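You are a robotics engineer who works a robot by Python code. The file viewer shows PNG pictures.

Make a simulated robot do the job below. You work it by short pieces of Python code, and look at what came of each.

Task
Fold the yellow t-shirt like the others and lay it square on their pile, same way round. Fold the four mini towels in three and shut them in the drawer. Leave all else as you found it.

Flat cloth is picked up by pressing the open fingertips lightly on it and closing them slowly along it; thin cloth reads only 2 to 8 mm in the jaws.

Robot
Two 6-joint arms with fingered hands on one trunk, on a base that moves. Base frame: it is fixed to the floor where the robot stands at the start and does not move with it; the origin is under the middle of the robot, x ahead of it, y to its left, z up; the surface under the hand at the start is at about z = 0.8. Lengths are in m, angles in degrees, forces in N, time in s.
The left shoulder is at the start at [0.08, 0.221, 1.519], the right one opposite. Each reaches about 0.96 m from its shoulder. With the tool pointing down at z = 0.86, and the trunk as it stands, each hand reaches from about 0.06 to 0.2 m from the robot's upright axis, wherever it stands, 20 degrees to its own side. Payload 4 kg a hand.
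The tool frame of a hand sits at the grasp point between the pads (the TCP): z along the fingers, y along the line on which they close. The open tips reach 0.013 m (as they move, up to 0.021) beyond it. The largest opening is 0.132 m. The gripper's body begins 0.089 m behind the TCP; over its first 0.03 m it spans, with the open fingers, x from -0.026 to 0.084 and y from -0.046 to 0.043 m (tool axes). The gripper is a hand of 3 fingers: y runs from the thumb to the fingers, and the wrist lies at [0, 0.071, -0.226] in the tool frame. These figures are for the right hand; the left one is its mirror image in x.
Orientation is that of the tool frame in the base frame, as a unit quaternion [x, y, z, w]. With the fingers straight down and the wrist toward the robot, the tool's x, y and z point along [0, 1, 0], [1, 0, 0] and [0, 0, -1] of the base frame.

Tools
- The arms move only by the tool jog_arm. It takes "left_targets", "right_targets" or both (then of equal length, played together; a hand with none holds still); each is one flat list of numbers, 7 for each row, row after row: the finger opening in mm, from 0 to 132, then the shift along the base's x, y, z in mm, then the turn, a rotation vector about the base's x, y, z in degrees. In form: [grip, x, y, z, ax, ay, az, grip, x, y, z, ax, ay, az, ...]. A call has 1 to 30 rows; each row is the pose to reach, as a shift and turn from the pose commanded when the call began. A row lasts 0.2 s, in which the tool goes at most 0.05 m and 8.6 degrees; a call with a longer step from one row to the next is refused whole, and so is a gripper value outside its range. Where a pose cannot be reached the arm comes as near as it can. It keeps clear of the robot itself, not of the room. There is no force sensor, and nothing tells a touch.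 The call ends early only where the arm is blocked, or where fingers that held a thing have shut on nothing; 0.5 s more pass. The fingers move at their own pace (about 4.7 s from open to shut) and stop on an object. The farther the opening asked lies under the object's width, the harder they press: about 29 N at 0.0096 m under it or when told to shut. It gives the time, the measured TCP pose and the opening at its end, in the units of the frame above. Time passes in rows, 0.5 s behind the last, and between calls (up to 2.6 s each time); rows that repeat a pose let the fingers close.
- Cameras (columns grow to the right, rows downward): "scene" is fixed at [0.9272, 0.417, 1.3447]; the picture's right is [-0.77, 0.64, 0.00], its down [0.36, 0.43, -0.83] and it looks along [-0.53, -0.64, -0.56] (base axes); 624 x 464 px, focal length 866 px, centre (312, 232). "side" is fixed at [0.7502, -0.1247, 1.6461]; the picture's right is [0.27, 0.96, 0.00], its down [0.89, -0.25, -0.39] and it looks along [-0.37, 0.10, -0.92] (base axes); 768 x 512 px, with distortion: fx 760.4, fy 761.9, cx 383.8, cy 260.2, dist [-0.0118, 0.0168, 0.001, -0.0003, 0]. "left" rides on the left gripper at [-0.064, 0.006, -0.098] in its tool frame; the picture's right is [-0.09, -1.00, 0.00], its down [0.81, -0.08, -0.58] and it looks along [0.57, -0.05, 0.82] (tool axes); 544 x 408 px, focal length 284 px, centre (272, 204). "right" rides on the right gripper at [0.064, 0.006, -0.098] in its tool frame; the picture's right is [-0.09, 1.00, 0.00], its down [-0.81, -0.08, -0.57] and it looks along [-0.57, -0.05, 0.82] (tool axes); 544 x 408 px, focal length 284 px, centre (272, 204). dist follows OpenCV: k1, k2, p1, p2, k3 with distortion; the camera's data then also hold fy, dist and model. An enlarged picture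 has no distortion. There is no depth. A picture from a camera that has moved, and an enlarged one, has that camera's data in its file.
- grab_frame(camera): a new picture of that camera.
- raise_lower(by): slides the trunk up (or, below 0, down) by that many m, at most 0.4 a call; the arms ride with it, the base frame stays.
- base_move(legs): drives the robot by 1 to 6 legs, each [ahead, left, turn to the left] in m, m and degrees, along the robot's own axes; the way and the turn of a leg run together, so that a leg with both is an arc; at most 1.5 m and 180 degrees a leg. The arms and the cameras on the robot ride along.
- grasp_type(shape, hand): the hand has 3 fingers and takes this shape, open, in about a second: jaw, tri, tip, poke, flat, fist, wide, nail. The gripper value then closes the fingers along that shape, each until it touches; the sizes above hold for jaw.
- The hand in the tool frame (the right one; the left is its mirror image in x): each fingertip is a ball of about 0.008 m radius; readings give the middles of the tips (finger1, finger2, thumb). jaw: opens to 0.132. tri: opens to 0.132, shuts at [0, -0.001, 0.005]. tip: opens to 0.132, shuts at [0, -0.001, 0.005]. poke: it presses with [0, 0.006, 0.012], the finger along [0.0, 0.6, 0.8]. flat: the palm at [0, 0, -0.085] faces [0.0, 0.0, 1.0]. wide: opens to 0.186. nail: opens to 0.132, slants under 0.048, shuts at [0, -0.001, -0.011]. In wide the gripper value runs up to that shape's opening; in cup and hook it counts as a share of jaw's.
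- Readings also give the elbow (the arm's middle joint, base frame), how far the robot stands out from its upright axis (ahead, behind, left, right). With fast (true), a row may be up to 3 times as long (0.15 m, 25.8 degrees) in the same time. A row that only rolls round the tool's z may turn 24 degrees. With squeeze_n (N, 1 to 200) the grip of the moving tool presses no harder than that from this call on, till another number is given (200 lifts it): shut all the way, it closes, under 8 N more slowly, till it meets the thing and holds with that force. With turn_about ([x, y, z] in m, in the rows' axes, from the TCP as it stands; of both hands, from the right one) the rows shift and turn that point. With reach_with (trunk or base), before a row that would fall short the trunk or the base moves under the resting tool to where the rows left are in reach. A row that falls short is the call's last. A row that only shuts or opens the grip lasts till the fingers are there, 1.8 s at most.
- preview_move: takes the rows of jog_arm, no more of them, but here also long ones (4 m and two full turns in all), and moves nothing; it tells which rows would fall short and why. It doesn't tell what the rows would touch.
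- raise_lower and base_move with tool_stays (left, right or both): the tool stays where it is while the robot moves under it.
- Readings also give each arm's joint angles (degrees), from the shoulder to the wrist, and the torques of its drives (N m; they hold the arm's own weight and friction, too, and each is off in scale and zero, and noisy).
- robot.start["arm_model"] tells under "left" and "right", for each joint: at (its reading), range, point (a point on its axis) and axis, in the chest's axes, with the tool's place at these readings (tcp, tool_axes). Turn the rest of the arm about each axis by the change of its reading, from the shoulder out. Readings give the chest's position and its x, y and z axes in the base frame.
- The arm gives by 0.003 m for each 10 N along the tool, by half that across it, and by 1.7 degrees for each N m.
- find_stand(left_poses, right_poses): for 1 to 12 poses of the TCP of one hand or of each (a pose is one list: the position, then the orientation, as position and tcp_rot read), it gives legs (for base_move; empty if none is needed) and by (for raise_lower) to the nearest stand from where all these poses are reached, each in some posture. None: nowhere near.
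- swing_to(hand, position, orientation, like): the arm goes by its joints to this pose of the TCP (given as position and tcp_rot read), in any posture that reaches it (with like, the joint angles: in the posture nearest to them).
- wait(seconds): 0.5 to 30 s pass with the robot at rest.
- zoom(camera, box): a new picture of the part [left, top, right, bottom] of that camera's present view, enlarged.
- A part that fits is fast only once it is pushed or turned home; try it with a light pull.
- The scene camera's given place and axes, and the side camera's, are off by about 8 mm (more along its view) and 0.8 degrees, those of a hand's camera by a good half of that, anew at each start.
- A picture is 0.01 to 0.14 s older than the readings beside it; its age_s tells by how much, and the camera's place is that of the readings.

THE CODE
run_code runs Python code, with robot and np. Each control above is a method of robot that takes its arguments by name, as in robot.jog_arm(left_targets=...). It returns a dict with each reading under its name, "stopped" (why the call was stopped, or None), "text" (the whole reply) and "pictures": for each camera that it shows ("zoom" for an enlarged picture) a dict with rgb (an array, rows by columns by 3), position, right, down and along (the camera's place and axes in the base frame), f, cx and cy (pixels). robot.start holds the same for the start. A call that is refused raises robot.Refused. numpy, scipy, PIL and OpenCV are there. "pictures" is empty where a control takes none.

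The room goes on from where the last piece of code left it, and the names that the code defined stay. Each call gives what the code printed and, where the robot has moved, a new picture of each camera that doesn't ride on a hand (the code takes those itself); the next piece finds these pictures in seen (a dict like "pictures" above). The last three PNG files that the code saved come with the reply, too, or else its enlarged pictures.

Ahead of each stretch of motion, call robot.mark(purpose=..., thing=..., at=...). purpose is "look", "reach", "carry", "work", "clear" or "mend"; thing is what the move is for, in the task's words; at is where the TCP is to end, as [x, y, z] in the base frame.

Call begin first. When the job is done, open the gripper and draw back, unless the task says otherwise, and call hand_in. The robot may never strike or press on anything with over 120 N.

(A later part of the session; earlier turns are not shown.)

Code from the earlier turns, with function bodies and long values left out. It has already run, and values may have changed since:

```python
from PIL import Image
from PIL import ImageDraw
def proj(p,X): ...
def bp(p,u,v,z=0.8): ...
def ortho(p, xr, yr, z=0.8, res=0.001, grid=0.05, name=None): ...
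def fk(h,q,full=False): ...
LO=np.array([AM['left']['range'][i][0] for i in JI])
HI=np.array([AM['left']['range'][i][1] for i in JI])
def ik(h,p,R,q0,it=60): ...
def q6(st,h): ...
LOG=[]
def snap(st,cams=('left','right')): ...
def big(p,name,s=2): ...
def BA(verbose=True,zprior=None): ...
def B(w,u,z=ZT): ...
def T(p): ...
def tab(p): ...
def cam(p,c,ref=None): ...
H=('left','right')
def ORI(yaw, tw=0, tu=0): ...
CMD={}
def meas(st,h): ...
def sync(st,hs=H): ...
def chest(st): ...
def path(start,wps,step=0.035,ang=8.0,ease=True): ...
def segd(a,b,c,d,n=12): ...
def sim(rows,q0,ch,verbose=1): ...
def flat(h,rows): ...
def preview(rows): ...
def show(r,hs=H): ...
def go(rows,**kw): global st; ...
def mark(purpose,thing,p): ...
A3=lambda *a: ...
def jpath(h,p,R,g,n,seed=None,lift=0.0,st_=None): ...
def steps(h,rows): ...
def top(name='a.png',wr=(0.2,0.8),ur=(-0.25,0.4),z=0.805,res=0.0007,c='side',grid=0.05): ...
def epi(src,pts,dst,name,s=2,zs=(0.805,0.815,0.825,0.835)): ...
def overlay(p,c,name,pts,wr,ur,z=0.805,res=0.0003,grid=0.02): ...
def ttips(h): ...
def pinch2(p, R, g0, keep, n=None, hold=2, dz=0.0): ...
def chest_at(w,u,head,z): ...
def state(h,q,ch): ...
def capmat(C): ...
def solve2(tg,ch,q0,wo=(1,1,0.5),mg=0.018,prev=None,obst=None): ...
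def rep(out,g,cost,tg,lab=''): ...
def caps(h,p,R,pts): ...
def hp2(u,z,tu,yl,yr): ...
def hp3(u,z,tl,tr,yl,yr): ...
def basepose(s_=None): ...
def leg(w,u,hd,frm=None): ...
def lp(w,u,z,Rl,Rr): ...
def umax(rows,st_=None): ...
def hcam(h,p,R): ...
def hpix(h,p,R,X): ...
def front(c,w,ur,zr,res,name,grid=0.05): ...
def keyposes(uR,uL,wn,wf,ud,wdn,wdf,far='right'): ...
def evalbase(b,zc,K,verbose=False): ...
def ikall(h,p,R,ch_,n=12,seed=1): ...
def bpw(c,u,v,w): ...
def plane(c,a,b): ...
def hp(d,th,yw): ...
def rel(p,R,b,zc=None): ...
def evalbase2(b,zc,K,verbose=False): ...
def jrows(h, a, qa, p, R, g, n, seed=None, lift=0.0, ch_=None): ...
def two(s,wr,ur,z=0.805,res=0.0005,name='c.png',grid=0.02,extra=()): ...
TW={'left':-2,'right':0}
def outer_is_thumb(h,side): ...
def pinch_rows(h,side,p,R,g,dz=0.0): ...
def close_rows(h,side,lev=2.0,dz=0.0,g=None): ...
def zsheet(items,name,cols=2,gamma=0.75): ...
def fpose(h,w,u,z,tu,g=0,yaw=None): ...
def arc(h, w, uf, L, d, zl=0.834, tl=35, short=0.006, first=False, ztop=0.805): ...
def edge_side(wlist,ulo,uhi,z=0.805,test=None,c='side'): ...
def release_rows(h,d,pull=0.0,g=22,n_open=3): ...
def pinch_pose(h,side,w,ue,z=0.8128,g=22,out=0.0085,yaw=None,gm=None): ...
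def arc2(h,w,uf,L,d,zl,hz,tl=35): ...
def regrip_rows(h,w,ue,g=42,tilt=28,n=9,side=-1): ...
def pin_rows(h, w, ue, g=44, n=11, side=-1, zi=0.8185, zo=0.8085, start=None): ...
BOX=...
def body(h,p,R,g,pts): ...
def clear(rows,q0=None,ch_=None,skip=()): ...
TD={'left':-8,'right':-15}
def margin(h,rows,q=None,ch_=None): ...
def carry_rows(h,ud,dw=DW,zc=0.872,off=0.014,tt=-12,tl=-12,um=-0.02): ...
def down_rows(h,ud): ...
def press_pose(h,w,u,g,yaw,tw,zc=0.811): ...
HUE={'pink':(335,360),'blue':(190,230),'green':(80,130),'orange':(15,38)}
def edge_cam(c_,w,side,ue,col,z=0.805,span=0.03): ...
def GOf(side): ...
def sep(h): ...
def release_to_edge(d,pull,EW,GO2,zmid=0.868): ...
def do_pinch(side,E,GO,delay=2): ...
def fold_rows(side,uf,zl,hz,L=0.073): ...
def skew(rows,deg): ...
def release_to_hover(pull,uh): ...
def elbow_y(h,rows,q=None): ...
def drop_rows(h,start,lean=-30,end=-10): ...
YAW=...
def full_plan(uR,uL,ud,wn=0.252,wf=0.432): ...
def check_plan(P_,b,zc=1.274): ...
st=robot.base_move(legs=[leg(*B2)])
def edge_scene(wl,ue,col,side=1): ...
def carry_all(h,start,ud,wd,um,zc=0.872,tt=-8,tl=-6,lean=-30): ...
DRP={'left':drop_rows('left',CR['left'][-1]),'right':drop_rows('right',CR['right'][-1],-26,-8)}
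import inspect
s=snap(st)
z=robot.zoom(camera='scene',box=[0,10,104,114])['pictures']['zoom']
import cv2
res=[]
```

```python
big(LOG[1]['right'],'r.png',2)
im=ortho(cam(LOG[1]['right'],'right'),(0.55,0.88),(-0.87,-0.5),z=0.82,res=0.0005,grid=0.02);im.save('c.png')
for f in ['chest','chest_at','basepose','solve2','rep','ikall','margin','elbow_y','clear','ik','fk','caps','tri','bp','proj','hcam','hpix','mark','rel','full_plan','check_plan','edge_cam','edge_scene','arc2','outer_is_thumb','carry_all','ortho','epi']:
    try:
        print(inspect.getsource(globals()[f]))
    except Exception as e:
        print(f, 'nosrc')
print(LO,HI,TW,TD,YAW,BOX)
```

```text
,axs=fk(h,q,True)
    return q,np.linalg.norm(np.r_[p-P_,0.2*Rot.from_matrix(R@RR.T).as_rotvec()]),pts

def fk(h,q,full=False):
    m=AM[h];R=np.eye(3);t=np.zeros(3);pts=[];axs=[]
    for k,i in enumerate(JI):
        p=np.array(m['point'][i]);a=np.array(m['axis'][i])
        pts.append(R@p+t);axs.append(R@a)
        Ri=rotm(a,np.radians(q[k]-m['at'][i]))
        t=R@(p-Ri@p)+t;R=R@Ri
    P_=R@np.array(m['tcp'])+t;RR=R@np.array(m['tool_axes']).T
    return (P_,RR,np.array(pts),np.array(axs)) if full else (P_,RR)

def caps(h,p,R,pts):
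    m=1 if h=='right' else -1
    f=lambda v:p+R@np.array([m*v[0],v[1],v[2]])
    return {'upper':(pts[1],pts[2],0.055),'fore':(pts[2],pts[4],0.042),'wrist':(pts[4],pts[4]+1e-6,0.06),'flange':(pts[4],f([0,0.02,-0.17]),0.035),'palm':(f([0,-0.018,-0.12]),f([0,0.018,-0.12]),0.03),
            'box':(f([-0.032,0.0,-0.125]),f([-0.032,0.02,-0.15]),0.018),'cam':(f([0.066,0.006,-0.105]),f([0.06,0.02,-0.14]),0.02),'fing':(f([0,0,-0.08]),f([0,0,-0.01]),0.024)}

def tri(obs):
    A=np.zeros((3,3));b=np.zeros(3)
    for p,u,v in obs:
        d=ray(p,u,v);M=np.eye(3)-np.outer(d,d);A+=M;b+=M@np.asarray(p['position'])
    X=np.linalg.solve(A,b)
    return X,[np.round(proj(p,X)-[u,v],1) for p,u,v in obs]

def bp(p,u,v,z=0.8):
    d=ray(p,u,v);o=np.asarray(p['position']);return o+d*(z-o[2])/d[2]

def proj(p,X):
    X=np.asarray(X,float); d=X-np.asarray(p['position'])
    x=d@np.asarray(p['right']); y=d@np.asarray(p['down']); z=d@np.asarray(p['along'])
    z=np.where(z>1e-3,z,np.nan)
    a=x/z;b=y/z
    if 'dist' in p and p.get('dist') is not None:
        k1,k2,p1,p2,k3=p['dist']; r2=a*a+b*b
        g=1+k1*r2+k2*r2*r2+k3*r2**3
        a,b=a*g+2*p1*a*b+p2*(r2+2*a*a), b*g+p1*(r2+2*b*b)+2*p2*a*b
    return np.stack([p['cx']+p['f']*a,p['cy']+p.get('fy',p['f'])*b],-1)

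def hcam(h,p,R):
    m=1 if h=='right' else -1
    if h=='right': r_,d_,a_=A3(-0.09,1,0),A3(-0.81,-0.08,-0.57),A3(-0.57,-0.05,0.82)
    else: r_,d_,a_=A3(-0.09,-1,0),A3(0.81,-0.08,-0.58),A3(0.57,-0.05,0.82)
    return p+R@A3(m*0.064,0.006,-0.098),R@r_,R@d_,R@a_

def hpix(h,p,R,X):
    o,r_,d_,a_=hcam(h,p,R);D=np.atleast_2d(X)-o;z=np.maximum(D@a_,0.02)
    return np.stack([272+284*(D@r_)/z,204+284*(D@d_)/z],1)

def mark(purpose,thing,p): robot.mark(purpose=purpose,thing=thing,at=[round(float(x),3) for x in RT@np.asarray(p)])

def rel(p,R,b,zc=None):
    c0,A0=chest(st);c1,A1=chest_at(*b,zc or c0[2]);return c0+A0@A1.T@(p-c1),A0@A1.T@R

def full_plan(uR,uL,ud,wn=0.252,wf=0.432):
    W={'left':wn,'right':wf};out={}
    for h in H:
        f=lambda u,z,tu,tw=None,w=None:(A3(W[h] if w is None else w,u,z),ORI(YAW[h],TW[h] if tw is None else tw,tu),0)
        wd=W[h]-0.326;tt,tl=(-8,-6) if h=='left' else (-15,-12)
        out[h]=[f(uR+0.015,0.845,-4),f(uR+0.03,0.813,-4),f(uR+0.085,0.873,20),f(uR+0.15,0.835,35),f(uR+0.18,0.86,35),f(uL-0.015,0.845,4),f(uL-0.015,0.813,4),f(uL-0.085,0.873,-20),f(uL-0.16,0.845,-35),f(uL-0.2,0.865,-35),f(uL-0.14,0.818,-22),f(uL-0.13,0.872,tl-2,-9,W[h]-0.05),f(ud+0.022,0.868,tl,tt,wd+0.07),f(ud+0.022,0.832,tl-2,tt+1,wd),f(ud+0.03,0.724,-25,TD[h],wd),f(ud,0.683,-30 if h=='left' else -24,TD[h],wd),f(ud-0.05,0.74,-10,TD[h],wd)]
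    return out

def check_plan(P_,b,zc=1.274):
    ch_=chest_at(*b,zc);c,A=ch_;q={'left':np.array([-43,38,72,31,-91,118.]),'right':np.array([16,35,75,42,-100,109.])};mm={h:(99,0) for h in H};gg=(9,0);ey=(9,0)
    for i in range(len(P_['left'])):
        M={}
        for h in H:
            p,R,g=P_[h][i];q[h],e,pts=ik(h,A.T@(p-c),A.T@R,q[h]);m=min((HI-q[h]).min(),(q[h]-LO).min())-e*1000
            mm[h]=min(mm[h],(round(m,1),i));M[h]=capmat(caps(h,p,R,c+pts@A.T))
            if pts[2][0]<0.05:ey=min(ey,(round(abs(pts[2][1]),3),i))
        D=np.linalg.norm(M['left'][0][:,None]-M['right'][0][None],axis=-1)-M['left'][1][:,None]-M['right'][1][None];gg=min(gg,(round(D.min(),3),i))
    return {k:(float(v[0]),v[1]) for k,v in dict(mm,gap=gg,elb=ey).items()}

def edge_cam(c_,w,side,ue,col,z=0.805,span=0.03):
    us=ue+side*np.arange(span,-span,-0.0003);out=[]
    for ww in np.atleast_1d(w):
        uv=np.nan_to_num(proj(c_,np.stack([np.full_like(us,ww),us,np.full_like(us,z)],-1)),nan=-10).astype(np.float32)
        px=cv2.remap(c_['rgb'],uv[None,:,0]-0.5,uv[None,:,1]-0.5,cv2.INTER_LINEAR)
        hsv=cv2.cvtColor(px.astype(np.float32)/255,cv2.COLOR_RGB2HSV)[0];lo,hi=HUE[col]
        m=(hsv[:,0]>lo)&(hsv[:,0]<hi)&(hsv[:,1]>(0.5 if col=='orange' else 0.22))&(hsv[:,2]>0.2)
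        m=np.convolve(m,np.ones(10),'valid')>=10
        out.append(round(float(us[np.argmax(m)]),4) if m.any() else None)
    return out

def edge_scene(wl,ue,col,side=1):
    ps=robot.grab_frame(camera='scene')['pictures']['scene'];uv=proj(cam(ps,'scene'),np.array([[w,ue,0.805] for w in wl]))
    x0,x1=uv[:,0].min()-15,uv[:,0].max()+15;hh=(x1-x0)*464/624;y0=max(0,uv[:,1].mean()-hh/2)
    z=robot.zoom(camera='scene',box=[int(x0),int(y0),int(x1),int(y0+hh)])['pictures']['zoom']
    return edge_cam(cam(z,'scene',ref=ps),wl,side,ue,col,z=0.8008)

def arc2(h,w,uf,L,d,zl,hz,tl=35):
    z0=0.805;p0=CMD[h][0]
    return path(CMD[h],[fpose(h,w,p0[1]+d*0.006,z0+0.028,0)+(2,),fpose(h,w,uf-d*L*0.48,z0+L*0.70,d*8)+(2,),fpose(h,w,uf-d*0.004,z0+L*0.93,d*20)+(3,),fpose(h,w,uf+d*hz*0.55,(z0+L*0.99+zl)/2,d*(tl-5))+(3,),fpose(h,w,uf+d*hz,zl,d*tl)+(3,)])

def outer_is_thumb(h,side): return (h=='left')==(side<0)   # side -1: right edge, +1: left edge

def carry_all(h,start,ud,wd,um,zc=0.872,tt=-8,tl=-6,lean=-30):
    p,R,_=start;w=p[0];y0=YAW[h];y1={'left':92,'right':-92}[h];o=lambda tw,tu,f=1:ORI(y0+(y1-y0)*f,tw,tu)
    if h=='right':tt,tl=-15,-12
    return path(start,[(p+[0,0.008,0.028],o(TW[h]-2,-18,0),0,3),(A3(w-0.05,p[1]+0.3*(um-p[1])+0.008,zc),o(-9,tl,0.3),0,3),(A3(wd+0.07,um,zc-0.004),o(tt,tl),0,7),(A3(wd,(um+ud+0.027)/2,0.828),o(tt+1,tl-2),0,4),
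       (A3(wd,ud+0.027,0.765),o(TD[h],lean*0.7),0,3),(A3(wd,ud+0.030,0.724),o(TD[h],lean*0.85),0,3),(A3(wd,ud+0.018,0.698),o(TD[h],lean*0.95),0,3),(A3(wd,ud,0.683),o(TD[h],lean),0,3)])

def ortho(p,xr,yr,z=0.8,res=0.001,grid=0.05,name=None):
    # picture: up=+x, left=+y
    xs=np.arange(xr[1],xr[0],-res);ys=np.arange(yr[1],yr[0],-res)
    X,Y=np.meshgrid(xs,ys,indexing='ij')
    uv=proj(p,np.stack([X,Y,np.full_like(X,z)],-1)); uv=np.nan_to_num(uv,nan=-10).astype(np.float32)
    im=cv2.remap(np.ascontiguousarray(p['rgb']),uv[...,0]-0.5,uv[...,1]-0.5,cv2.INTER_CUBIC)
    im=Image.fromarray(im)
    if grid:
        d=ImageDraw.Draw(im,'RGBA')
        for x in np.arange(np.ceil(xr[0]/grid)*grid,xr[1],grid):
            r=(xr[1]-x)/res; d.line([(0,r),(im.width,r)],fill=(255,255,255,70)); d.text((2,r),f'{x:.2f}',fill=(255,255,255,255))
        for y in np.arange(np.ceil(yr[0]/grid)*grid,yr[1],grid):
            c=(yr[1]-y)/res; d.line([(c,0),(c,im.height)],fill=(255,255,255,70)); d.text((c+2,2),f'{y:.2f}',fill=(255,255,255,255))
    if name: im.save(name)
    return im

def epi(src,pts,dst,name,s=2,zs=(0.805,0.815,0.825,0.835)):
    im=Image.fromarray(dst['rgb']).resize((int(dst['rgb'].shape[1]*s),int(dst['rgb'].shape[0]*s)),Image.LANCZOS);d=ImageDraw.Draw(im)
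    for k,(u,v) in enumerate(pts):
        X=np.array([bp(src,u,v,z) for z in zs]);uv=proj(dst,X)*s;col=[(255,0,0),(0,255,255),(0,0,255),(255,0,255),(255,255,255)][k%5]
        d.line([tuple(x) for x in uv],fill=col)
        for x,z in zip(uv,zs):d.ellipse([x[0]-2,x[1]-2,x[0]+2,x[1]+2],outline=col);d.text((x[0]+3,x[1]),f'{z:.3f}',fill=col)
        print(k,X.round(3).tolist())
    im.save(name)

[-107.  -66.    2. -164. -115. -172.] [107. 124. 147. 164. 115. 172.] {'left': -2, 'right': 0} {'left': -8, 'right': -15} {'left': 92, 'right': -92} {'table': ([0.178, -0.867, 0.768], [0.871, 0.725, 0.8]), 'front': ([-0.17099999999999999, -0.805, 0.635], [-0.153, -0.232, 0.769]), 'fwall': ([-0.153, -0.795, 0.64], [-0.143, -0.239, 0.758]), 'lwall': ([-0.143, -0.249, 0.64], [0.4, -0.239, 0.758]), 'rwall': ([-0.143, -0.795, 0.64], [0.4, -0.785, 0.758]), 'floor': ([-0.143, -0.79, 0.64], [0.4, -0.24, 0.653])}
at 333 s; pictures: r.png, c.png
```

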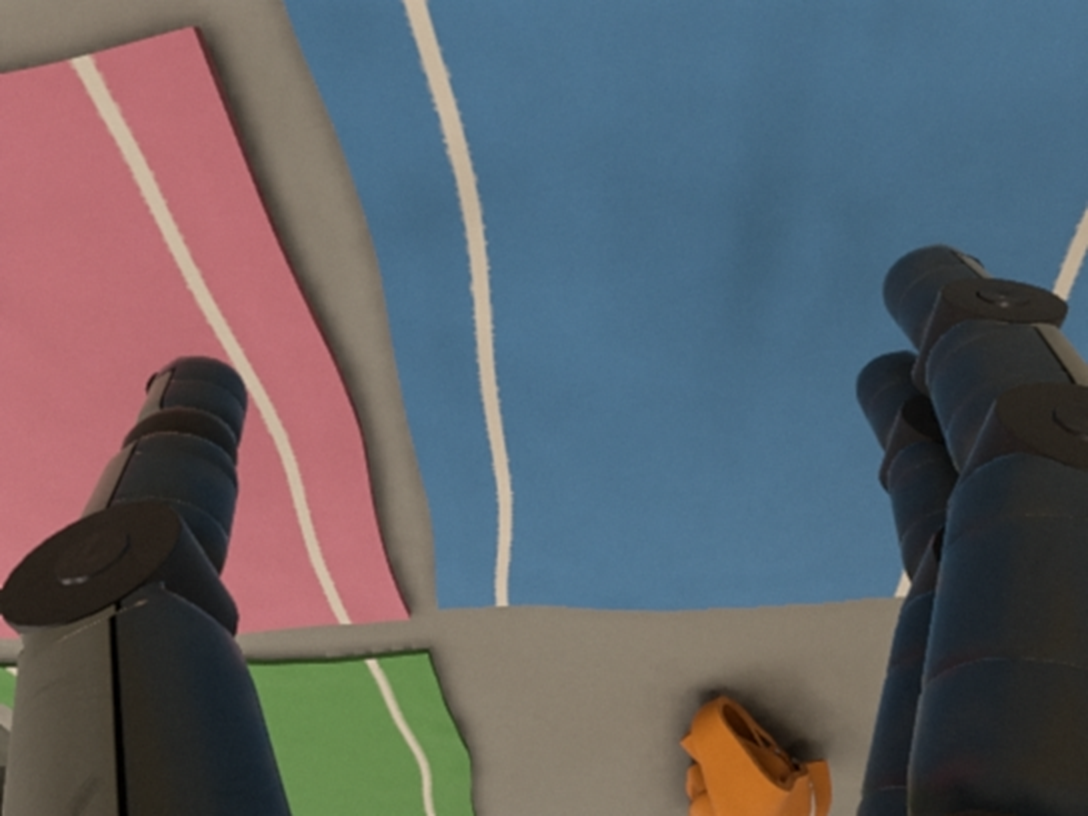

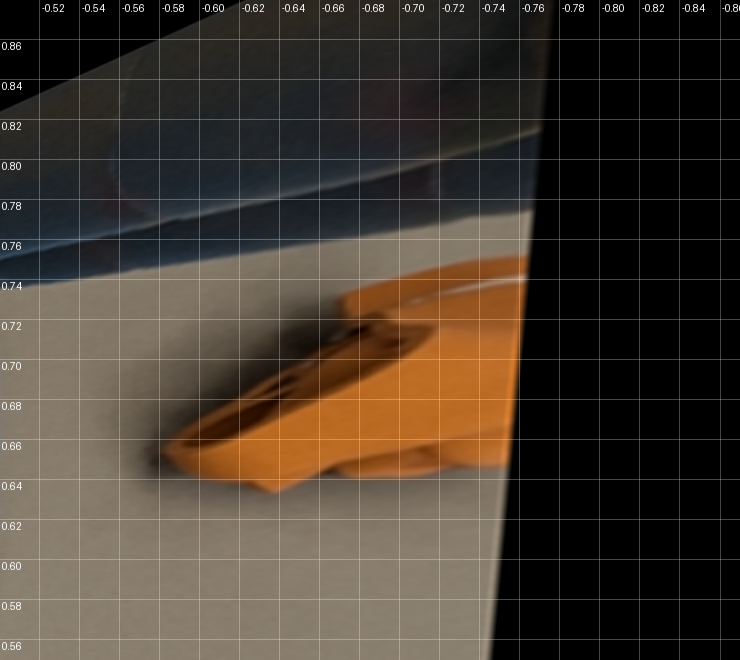

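```python
sync(st)
print(basepose(),chest(st)[0])
c,A=chest(st)
for h in H:
    P_,RR,pts,axs=fk(h,q6(st,h),True);print(h,(c+pts@A.T).round(3).tolist(), np.linalg.norm(pts[1]-pts[2]).round(3),np.linalg.norm(pts[4]-pts[2]).round(3),np.linalg.norm(pts[4]-pts[1]).round(3))
print({k:v for k,v in st.items() if k not in('pictures','text')})
```

```text
(np.float64(-0.30499504420658835), np.float64(-0.7266571358002488), 20.0) [-0.30559123 -0.72738827  1.2741    ]
left [[-0.312, -0.494, 1.378], [-0.312, -0.494, 1.274], [-0.399, -0.464, 0.909], [-0.292, -0.5, 0.932], [-0.103, -0.564, 1.051], [-0.093, -0.599, 0.991]] 0.377 0.344 0.314
right [[-0.16, -0.908, 1.378], [-0.16, -0.908, 1.275], [-0.172, -0.921, 0.898], [-0.091, -0.841, 0.916], [0.054, -0.696, 1.026], [0.069, -0.644, 0.981]] 0.377 0.344 0.391
{'stopped': None, 'time': 333.4, 'left_position': [-0.2511, -0.542, 0.8181], 'left_tcp_rot': [0.149, 0.983, 0.071, 0.085], 'left_finger_gap': 0.0353, 'left_shape': 'jaw', 'left_fingertips': [[-0.0113, 0.0262, 0.0049], [0.0122, 0.0249, 0.0049], [-0.0001, -0.027, 0.0042]], 'left_joint angles': [-38.7, -20.1, 0.0, 140.7, 26.2, -100.8, 116.7], 'left_joint torques': [0.78, 2.88, -1.17, 7.69, 0.17, 0.37, -0.1], 'left_elbow': [-0.524, -0.311, 0.909], 'right_position': [-0.0804, -0.5999, 0.8184], 'right_tcp_rot': [0.973, -0.178, 0.137, -0.05], 'right_finger_gap': 0.0349, 'right_shape': 'jaw', 'right_fingertips': [[0.0116, 0.0257, 0.0057], [-0.0123, 0.0263, 0.0044], [0.0004, -0.0267, 0.004]], 'right_joint angles': [-24.7, -8.6, 0.0, 126.6, 23.5, -73.1, 133.8], 'right_joint torques': [0.04, 4.17, 1.21, 4.09, 0.18, 0.64, -0.07], 'right_elbow': [-0.457, -0.817, 0.898], "left joints allow a turn about the tool's z of": [20.0, -50.0], "right joints allow a turn about the tool's z of": [30.0, -60.0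], 'trunk travel left (down, up)': [-0.527, 0.313], 'robot x, y, heading': [-0.5229, -0.5896, 1.2], 'stands out': [0.49, 0.29, 0.36, 0.32], 'chest position': [-0.5237, -0.5901, 1.2741], 'chest axes': [[0.9997, 0.0231, -0.001], [-0.0231, 0.9997, -0.0001], [0.001, 0.0001, 1.0]]}
at 333 s; pictures: none, as the robot has not moved
```

```python
def best_m(h,p,R,ch_,seed=None):
    c,A=ch_
    q,e,pts=ik(h,A.T@(p-c),A.T@R,seed if seed is not None else ([40,10,40,20,-40,110] if h=='right' else [0,20,40,20,-40,110]),150)
    return round(min((HI-q).min(),(q-LO).min())-e*1000,0),q.round().astype(int).tolist(),(c+pts[2]@A.T).round(2).tolist()
for b,zc in [((-0.305,-0.727,20),1.274),((-0.305,-0.727,20),1.05),((-0.215,-0.73,20),1.274),((-0.215,-0.73,20),1.12),((-0.215,-0.76,40),1.274),((-0.215,-0.76,40),1.15),((-0.16,-0.84,45),1.274)]:
    ch_=chest_at(*b,zc)
    for X in [(0.65,-0.68,0.82),(0.73,-0.69,0.82)]:
        out=[]
        for yaw in(-92,-160):
            for tw in (-15,-25,-35,-45,-55):
                m=best_m('right',A3(*X),ORI(yaw,tw,0),ch_)
                if m[0]>0: out.append((yaw,tw,m[0]));break
        print(b,zc,X,out)
```

```text
(-0.305, -0.727, 20) 1.274 (0.65, -0.68, 0.82) [(-92, -45, np.float64(8.0)), (-160, -45, np.float64(18.0))]
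(-0.305, -0.727, 20) 1.274 (0.73, -0.69, 0.82) []
(-0.305, -0.727, 20) 1.05 (0.65, -0.68, 0.82) [(-92, -25, np.float64(10.0))]
(-0.305, -0.727, 20) 1.05 (0.73, -0.69, 0.82) [(-92, -55, np.float64(9.0))]
(-0.215, -0.73, 20) 1.274 (0.65, -0.68, 0.82) [(-92, -15, np.float64(25.0))]
(-0.215, -0.73, 20) 1.274 (0.73, -0.69, 0.82) [(-92, -35, np.float64(4.0)), (-160, -45, np.float64(31.0))]
(-0.215, -0.73, 20) 1.12 (0.65, -0.68, 0.82) [(-92, -15, np.float64(30.0))]
(-0.215, -0.73, 20) 1.12 (0.73, -0.69, 0.82) [(-92, -25, np.float64(14.0))]
(-0.215, -0.76, 40) 1.274 (0.65, -0.68, 0.82) [(-92, -15, np.float64(37.0))]
(-0.215, -0.76, 40) 1.274 (0.73, -0.69, 0.82) [(-92, -25, np.float64(36.0)), (-160, -55, np.float64(39.0))]
(-0.215, -0.76, 40) 1.15 (0.65, -0.68, 0.82) [(-92, -15, np.float64(24.0))]
(-0.215, -0.76, 40) 1.15 (0.73, -0.69, 0.82) [(-92, -15, np.float64(35.0))]
(-0.16, -0.84, 45) 1.274 (0.65, -0.68, 0.82) [(-92, -15, np.float64(36.0))]
(-0.16, -0.84, 45) 1.274 (0.73, -0.69, 0.82) [(-92, -15, np.float64(44.0))]
at 333 s; pictures: none, as the robot has not moved
```

```python
zsheet([('scene',[0,0,320,100]),('scene',[240,0,624,280]),('right',[0,0,544,408]),('left',[0,0,544,408])],'z.png')
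big(LOG[43]['right'],'r.png',2)
```

```text
at 333 s; pictures: z.png, r.png
```

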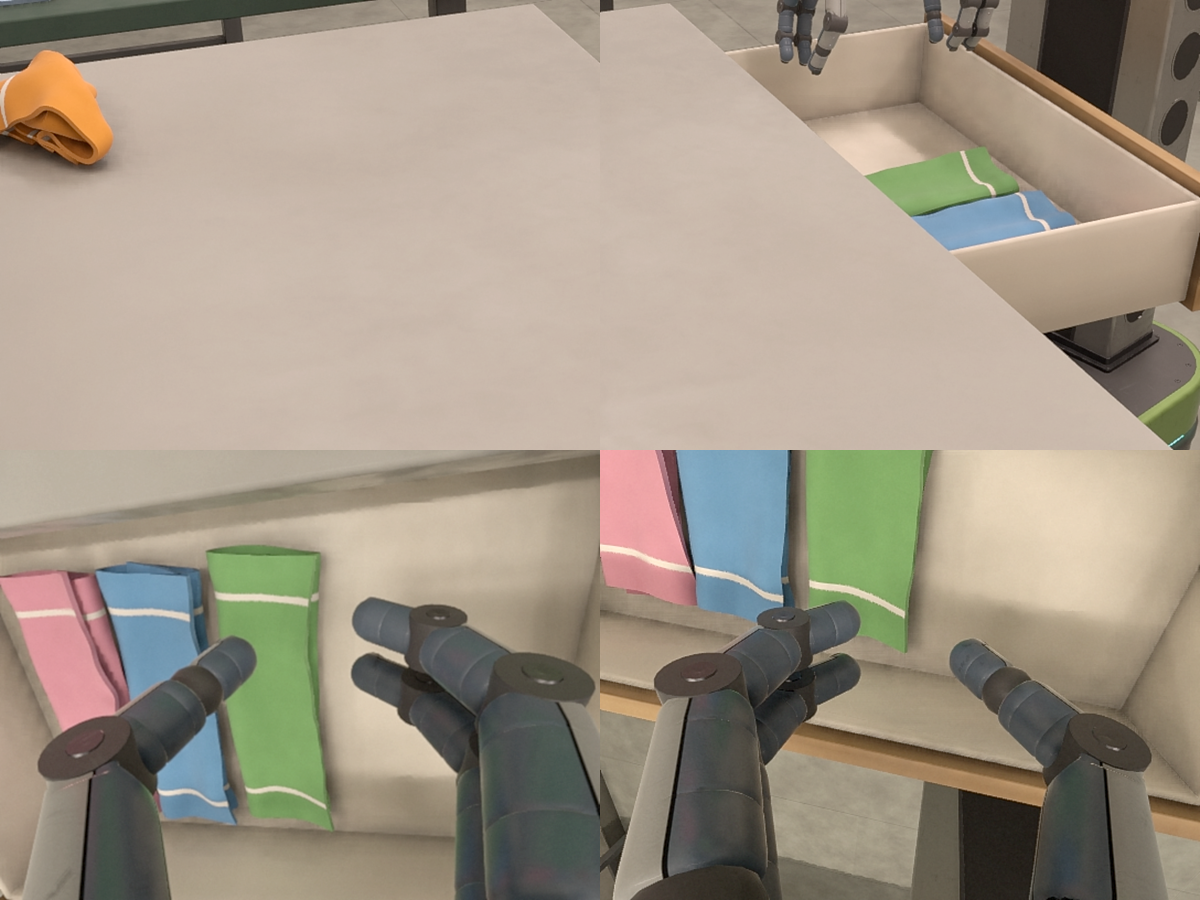

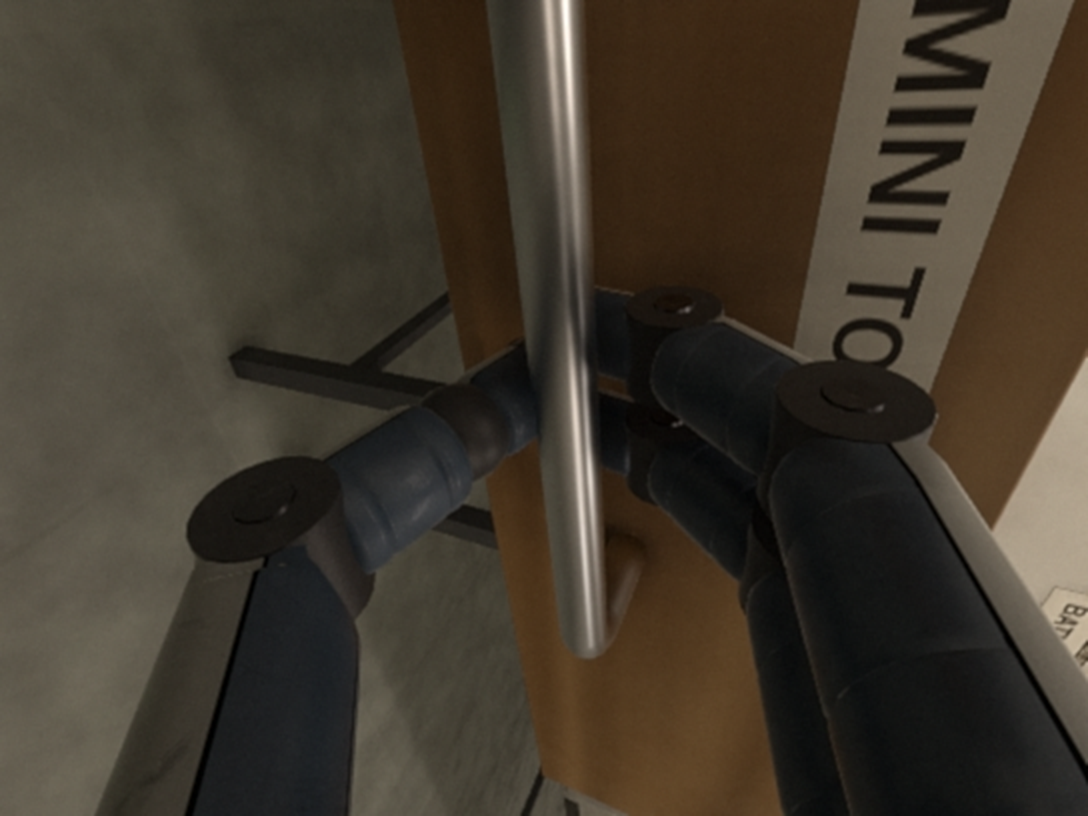

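```python
Rv=ORI(-92,-45,0)
rows=path(CMD['right'],[(A3(0.17,-0.605,0.865),ORI(-92,-20,-6),36,2),(A3(0.40,-0.64,0.91),ORI(-92,-33,-2),36,6),(A3(0.625,-0.665,0.915),Rv,36,6)])
print(steps('right',rows),margin('right',rows));sim({'right':rows},{h:q6(st,h) for h in H},chest(st),3);clear({'right':rows})
r=preview({'right':rows})
```

```text
(np.float64(0.042), np.float64(2.8)) 19.6
 0 r [-22, -5, 127, 23, -78, 132] e0 dq4 elb[-0.15, -0.9, 0.9] wr[0.07, -0.7, 1.05] | 
 3 r [-14, 5, 122, 24, -83, 124] e0 dq4 elb[-0.1, -0.87, 0.91] wr[0.15, -0.71, 1.09] | 
 6 r [-5, 17, 108, 26, -80, 112] e0 dq5 elb[-0.03, -0.84, 0.93] wr[0.24, -0.72, 1.1] | 
 9 r [0, 28, 90, 29, -71, 101] e0 dq7 elb[0.04, -0.84, 0.96] wr[0.34, -0.72, 1.09] | 
12 r [4, 42, 64, 33, -58, 87] e0 dq10 elb[0.11, -0.83, 1.02] wr[0.43, -0.73, 1.08] | 
13 r [5, 48, 52, 36, -53, 81] e0 dq12 elb[0.13, -0.83, 1.05] wr[0.46, -0.74, 1.07] | 
right {'table': (0.039, 'f1a', 0)}
every row is in reach
right fingertips at the last pose, as now bent (base frame): [[0.379, -0.859, 0.919], [0.364, -0.853, 0.902], [0.389, -0.806, 0.913]]
at 333 s; pictures: scene, side
```

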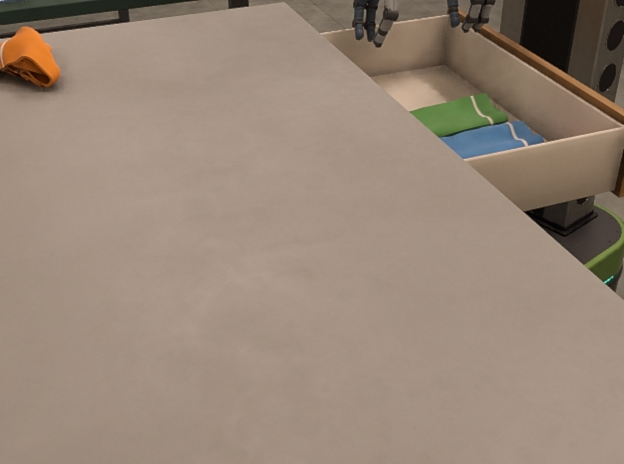

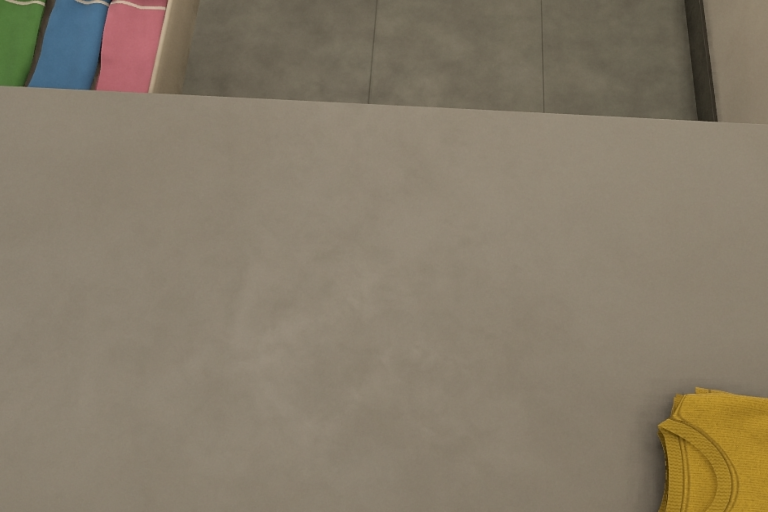

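```python
mark('reach','orange mini towel',rows[-1][0])
go({'right':rows})
s=snap(st);O1=s
big(s['right'],'r.png',2)
ortho(cam(s['right'],'right'),(0.58,0.84),(-0.87,-0.54),z=0.82,res=0.0004,grid=0.02,name='c.png')
```

```text
t 337.6 stopped None
right [ 0.6248 -0.665   0.9147] d [-0.2 -0.  -0.3] dR [-0.1 -0.   0.4] gap 0.0349 q [5, 46, 55, 36, -54, 81] tq [-0.05, 19.21, 4.16, 0.28, 0.88, -0.1]
   tips [[0.0116, 0.0257, 0.0057], [-0.0123, 0.0263, 0.0044], [0.0004, -0.0267, 0.004]] z [0.9183 0.9023 0.9128]
at 338 s; pictures: scene, side, r.png, c.png
```

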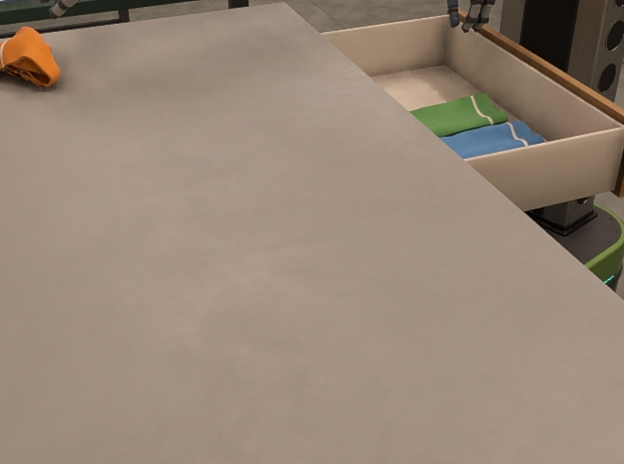

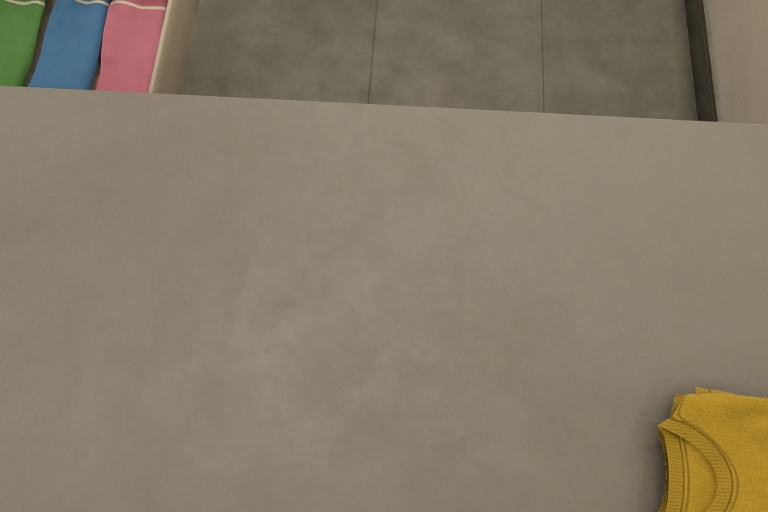

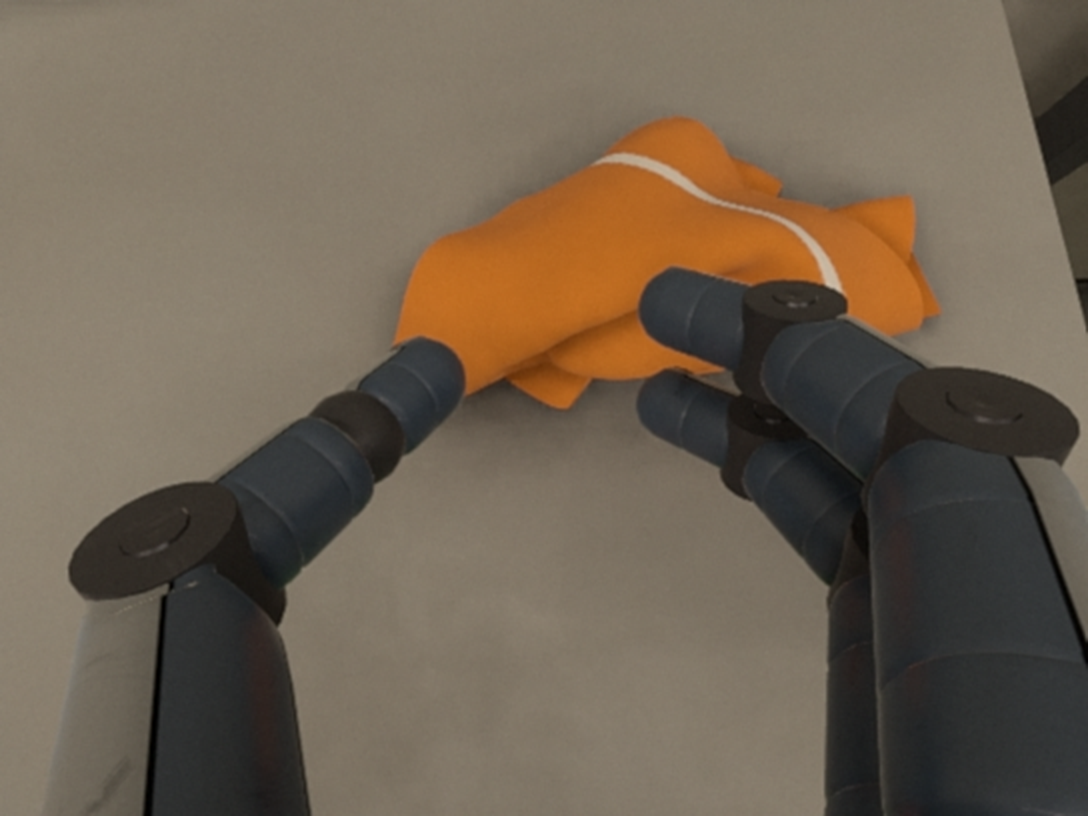

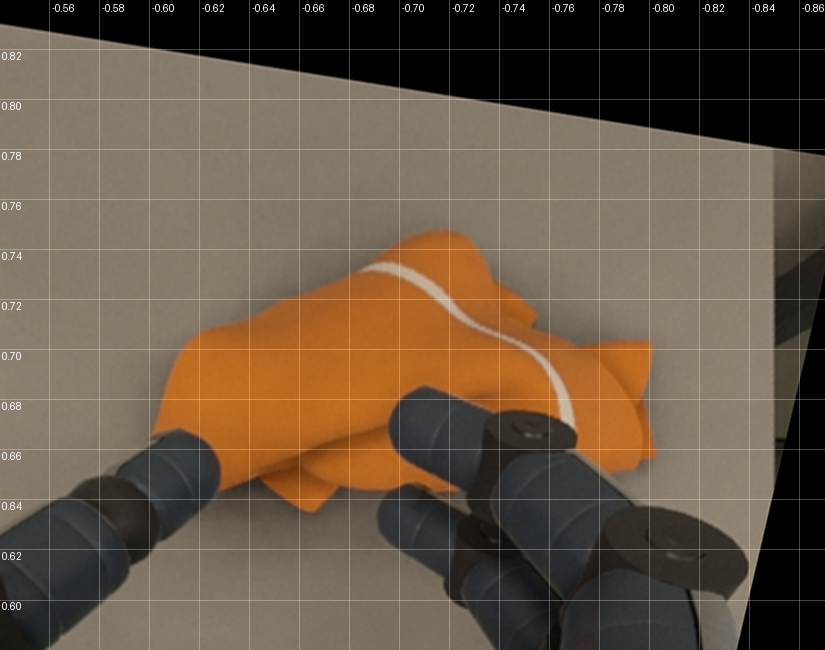

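```python
def zs(camn,box,name,sc=1.8,gamma=1.0):
    z=robot.zoom(camera=camn,box=box)['pictures']['zoom'];a=z['rgb'].astype(float)/255
    a=np.clip(a*1.25,0,1)**gamma
    Image.fromarray((a*255).astype(np.uint8)).resize((int(a.shape[1]*sc),int(a.shape[0]*sc)),Image.LANCZOS).save(name);return z
Z1=zs('right',[180,90,340,210],'z1.png',2)
Z2=zs('right',[320,50,480,170],'z2.png',2)
Z3=zs('scene',[0,30,80,90],'z3.png',2,0.7)
```

```text
at 338 s; pictures: z1.png, z2.png, z3.png
```

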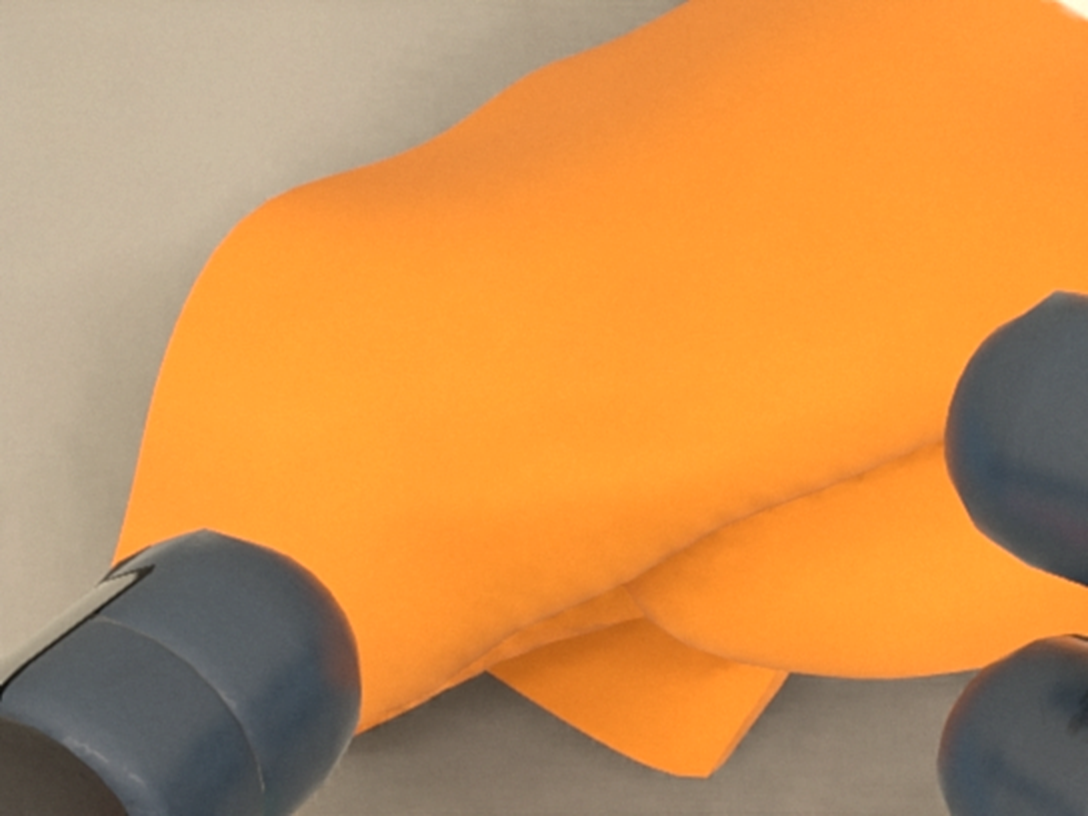

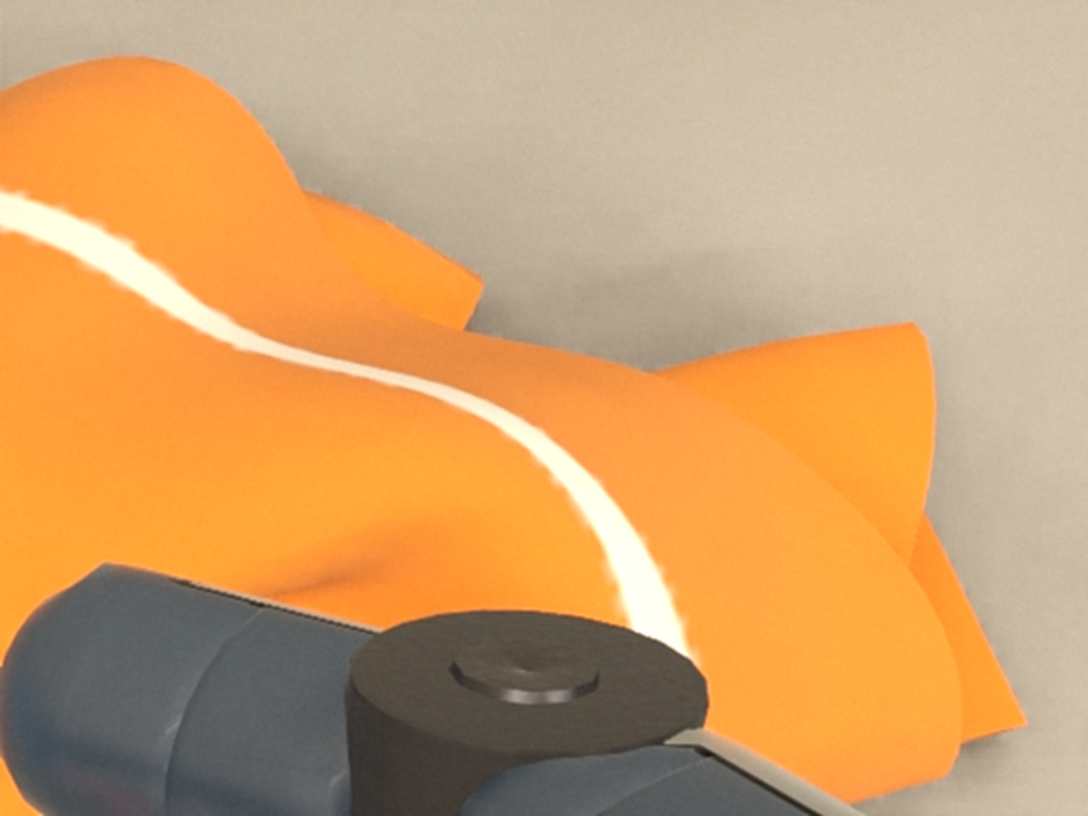

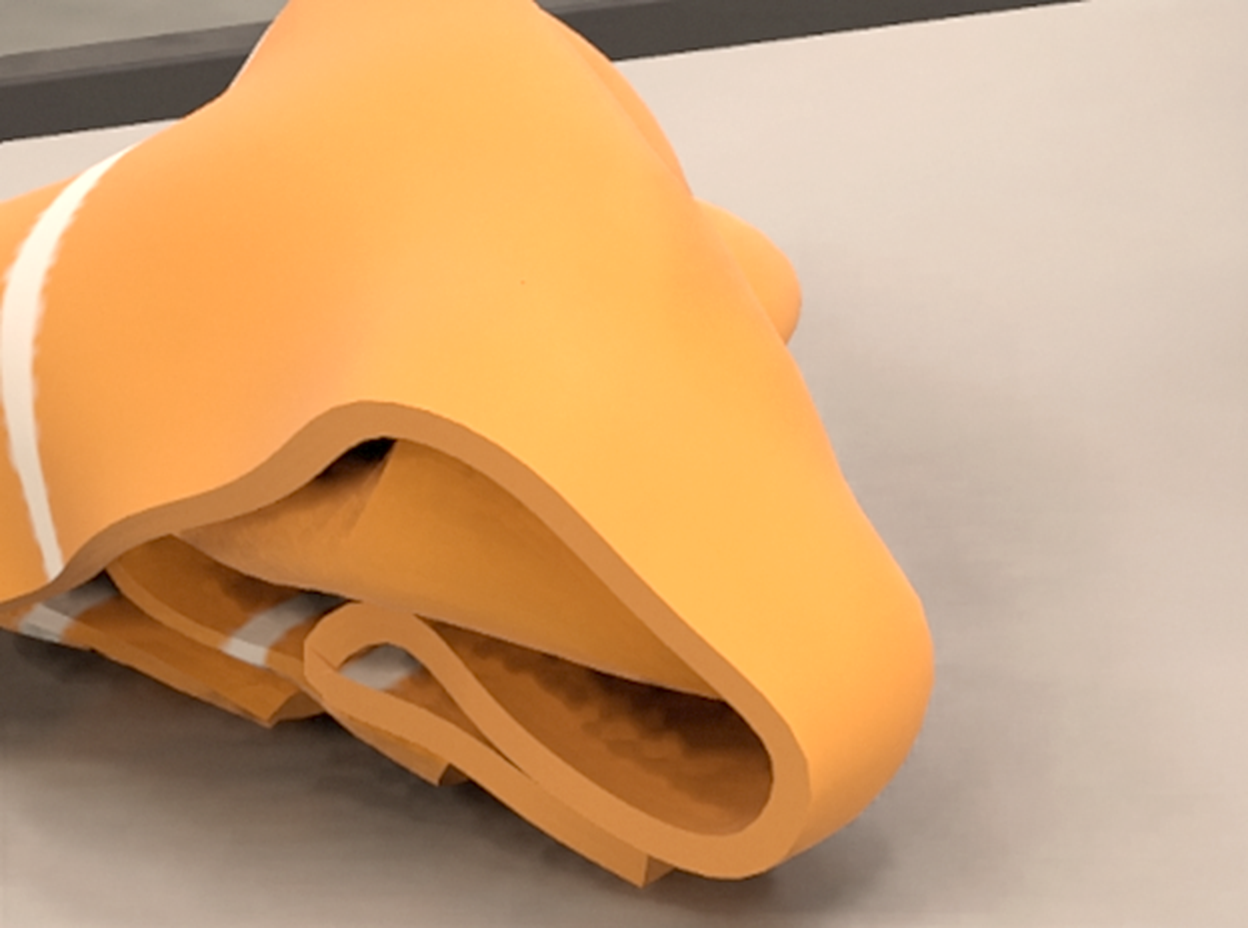

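```python
ps=robot.grab_frame(camera='scene')['pictures']['scene']
CS=cam(Z3,'scene',ref=ps);CR1=cam(O1['right'],'right');CZ1=cam(Z1,'right',ref=O1['right']);CZ2=cam(Z2,'right',ref=O1['right'])
for n,(x,y) in dict(K1=(645,882),K2=(440,782),K3=(270,724),hump=(370,402),stripe=(55,580),fold=(805,770),loop=(305,660),roll=(800,290)).items():
    print(n,[bp(CS,x/2,y/2,z).round(3).tolist() for z in (0.801,0.81,0.82,0.835)])
for n,(c_,x,y) in dict(a=(CZ1,710,775),r1=(CZ2,1025,722),r2=(CZ2,918,323),r3=(CZ2,483,283),c1=(CZ2,150,58),hump=(CZ1,270,200)).items():
    X=[bp(c_,x/2,y/2,z) for z in (0.803,0.815,0.83,0.845)]
    print(n,[x_.round(3).tolist() for x_ in X],(proj(CS,np.array(X))*2).round().tolist(),(proj(cam(LOG[1]['right'],'right'),np.array(X))).round(1).tolist())
Image.fromarray(LOG[1]['right']['rgb'][335:408,330:430]).resize((1000,730),Image.BICUBIC).save('z.png')
```

```text
K1 [[0.67, -0.621, 0.801], [0.671, -0.6, 0.81], [0.673, -0.576, 0.82], [0.674, -0.54, 0.835]]
K2 [[0.687, -0.655, 0.801], [0.687, -0.633, 0.81], [0.688, -0.608, 0.82], [0.69, -0.571, 0.835]]
K3 [[0.701, -0.676, 0.801], [0.702, -0.654, 0.81], [0.702, -0.629, 0.82], [0.703, -0.592, 0.835]]
hump [[0.682, -0.763, 0.801], [0.683, -0.739, 0.81], [0.684, -0.712, 0.82], [0.686, -0.673, 0.835]]
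stripe [[0.718, -0.724, 0.801], [0.719, -0.701, 0.81], [0.719, -0.675, 0.82], [0.719, -0.636, 0.835]]
fold [[0.651, -0.644, 0.801], [0.653, -0.622, 0.81], [0.654, -0.598, 0.82], [0.657, -0.562, 0.835]]
loop [[0.696, -0.692, 0.801], [0.697, -0.67, 0.81], [0.697, -0.644, 0.82], [0.699, -0.607, 0.835]]
roll [[0.634, -0.779, 0.801], [0.636, -0.755, 0.81], [0.638, -0.728, 0.82], [0.641, -0.688, 0.835]]
a [[0.638, -0.666, 0.803], [0.636, -0.666, 0.815], [0.634, -0.666, 0.83], [0.631, -0.666, 0.845]] [[904.0, 655.0], [905.0, 543.0], [906.0, 401.0], [908.0, 257.0]] [[339.8, 368.3], [340.1, 377.7], [340.4, 390.1], [340.8, 403.4]]
r1 [[0.662, -0.814, 0.803], [0.659, -0.806, 0.815], [0.655, -0.796, 0.83], [0.651, -0.786, 0.845]] [[500.0, 199.0], [520.0, 116.0], [545.0, 9.0], [571.0, -99.0]] [[348.9, 410.2], [348.9, 417.0], [348.9, 426.0], [348.9, 435.8]]
r2 [[0.713, -0.811, 0.803], [0.707, -0.803, 0.815], [0.699, -0.794, 0.83], [0.691, -0.784, 0.845]] [[35.0, 268.0], [77.0, 181.0], [130.0, 69.0], [184.0, -45.0]] [[379.2, 408.4], [378.5, 415.3], [377.4, 424.5], [376.3, 434.4]]
r3 [[0.724, -0.762, 0.803], [0.717, -0.757, 0.815], [0.709, -0.751, 0.83], [0.701, -0.745, 0.845]] [[-36.0, 441.0], [10.0, 343.0], [69.0, 218.0], [129.0, 91.0]] [[391.0, 395.5], [389.9, 403.2], [388.3, 413.3], [386.7, 424.3]]
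c1 [[0.76, -0.726, 0.803], [0.751, -0.723, 0.815], [0.74, -0.719, 0.83], [0.73, -0.715, 0.845]] [[-363.0, 611.0], [-299.0, 501.0], [-218.0, 363.0], [-137.0, 223.0]] [[419.0, 384.2], [417.1, 392.6], [414.4, 403.6], [411.6, 415.5]]
hump [[0.717, -0.617, 0.803], [0.71, -0.62, 0.815], [0.703, -0.623, 0.83], [0.695, -0.627, 0.845]] [[166.0, 950.0], [206.0, 817.0], [256.0, 651.0], [306.0, 483.0]] [[403.5, 347.2], [401.7, 358.0], [399.3, 372.3], [396.8, 387.4]]
at 338 s; pictures: z.png
```

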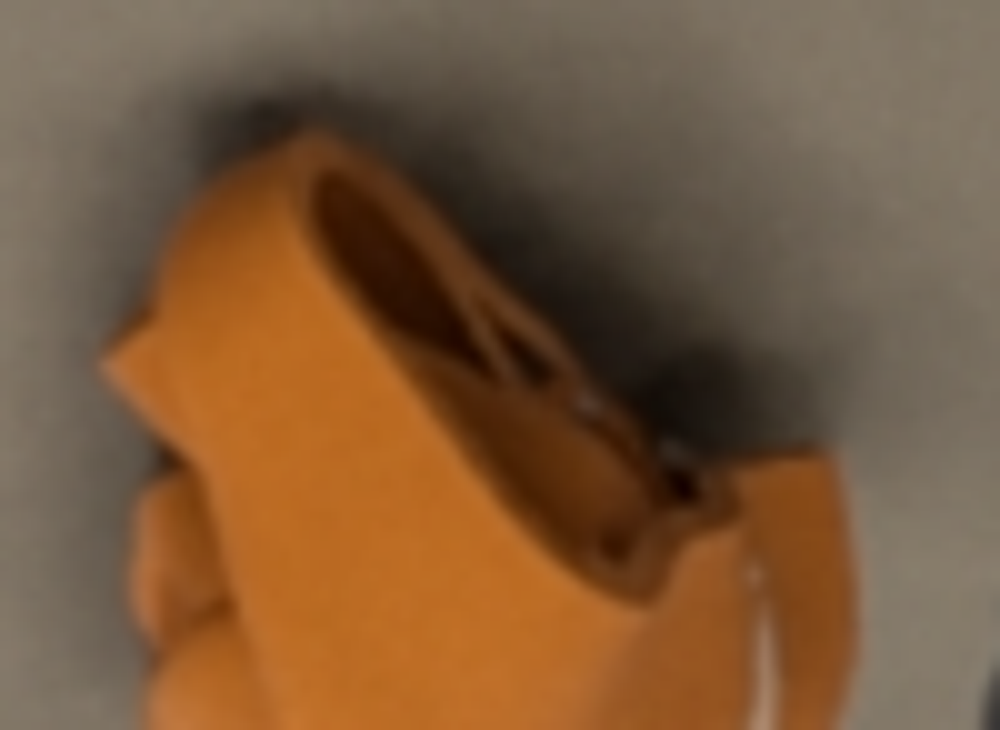

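```python
def omask(c_):
    hsv=cv2.cvtColor(c_['rgb'].astype(np.float32)/255,cv2.COLOR_RGB2HSV);return (hsv[...,0]>12)&(hsv[...,0]<45)&(hsv[...,1]>0.5)
M1=omask(CR1);CL1=cam(LOG[1]['right'],'right')
E3=[]
for x,y in [(0,603),(55,582),(100,535),(150,510),(210,492),(265,462),(320,418),(370,402),(430,410),(490,445),(550,497),(620,570),(700,652),(770,705),(805,770)]:
    zs_=np.arange(0.89,0.80,-0.0005);X=np.array([bp(CS,x/2,y/2,z) for z in zs_]);uv=proj(CR1,X).astype(int);m=M1[uv[:,1],uv[:,0]]
    k=np.argmax(m);E3.append(X[k]);print((x,y),X[k].round(4),((proj(CL1,X[k])-[330,335])*10).round())
E3=np.array(E3);print(np.r_[0,np.cumsum(np.linalg.norm(np.diff(E3,axis=0),axis=1))].round(3))
im=Image.fromarray(LOG[1]['right']['rgb'][335:408,330:430]).resize((1000,730),Image.BICUBIC);d=ImageDraw.Draw(im)
for X in E3:
    x,y=(proj(CL1,X)-[330,335])*10;d.ellipse([x-4,y-4,x+4,y+4],fill=(0,255,255))
im.save('z.png')
```

```text
(0, 603) [ 0.7247 -0.6682  0.821 ] [776. 455.]
(55, 582) [ 0.7192 -0.6628  0.8245] [752. 466.]
(100, 535) [ 0.7141 -0.6557  0.8315] [744. 502.]
(150, 510) [ 0.709  -0.6515  0.835 ] [720. 519.]
(210, 492) [ 0.7032 -0.645   0.8385] [693. 529.]
(265, 462) [ 0.6978 -0.6366  0.844 ] [676. 550.]
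(320, 418) [ 0.6921 -0.6293  0.8505] [659. 586.]
(370, 402) [ 0.6873 -0.6252  0.853 ] [631. 596.]
(430, 410) [ 0.6821 -0.6209  0.853 ] [591. 582.]
(490, 445) [ 0.6773 -0.6173  0.85  ] [545. 541.]
(550, 497) [ 0.6728 -0.6132  0.8455] [498. 484.]
(620, 570) [ 0.6678 -0.6096  0.8385] [440. 407.]
(700, 652) [ 0.6706 -0.4576  0.89  ] [968. 175.]
(770, 705) [ 0.666  -0.4496  0.8875] [913.  84.]
(805, 770) [ 0.6527 -0.6258  0.8085] [236. 223.]
[0.    0.008 0.02  0.027 0.037 0.048 0.059 0.066 0.073 0.079 0.087 0.096
 0.257 0.266 0.46 ]
at 338 s; pictures: z.png
```

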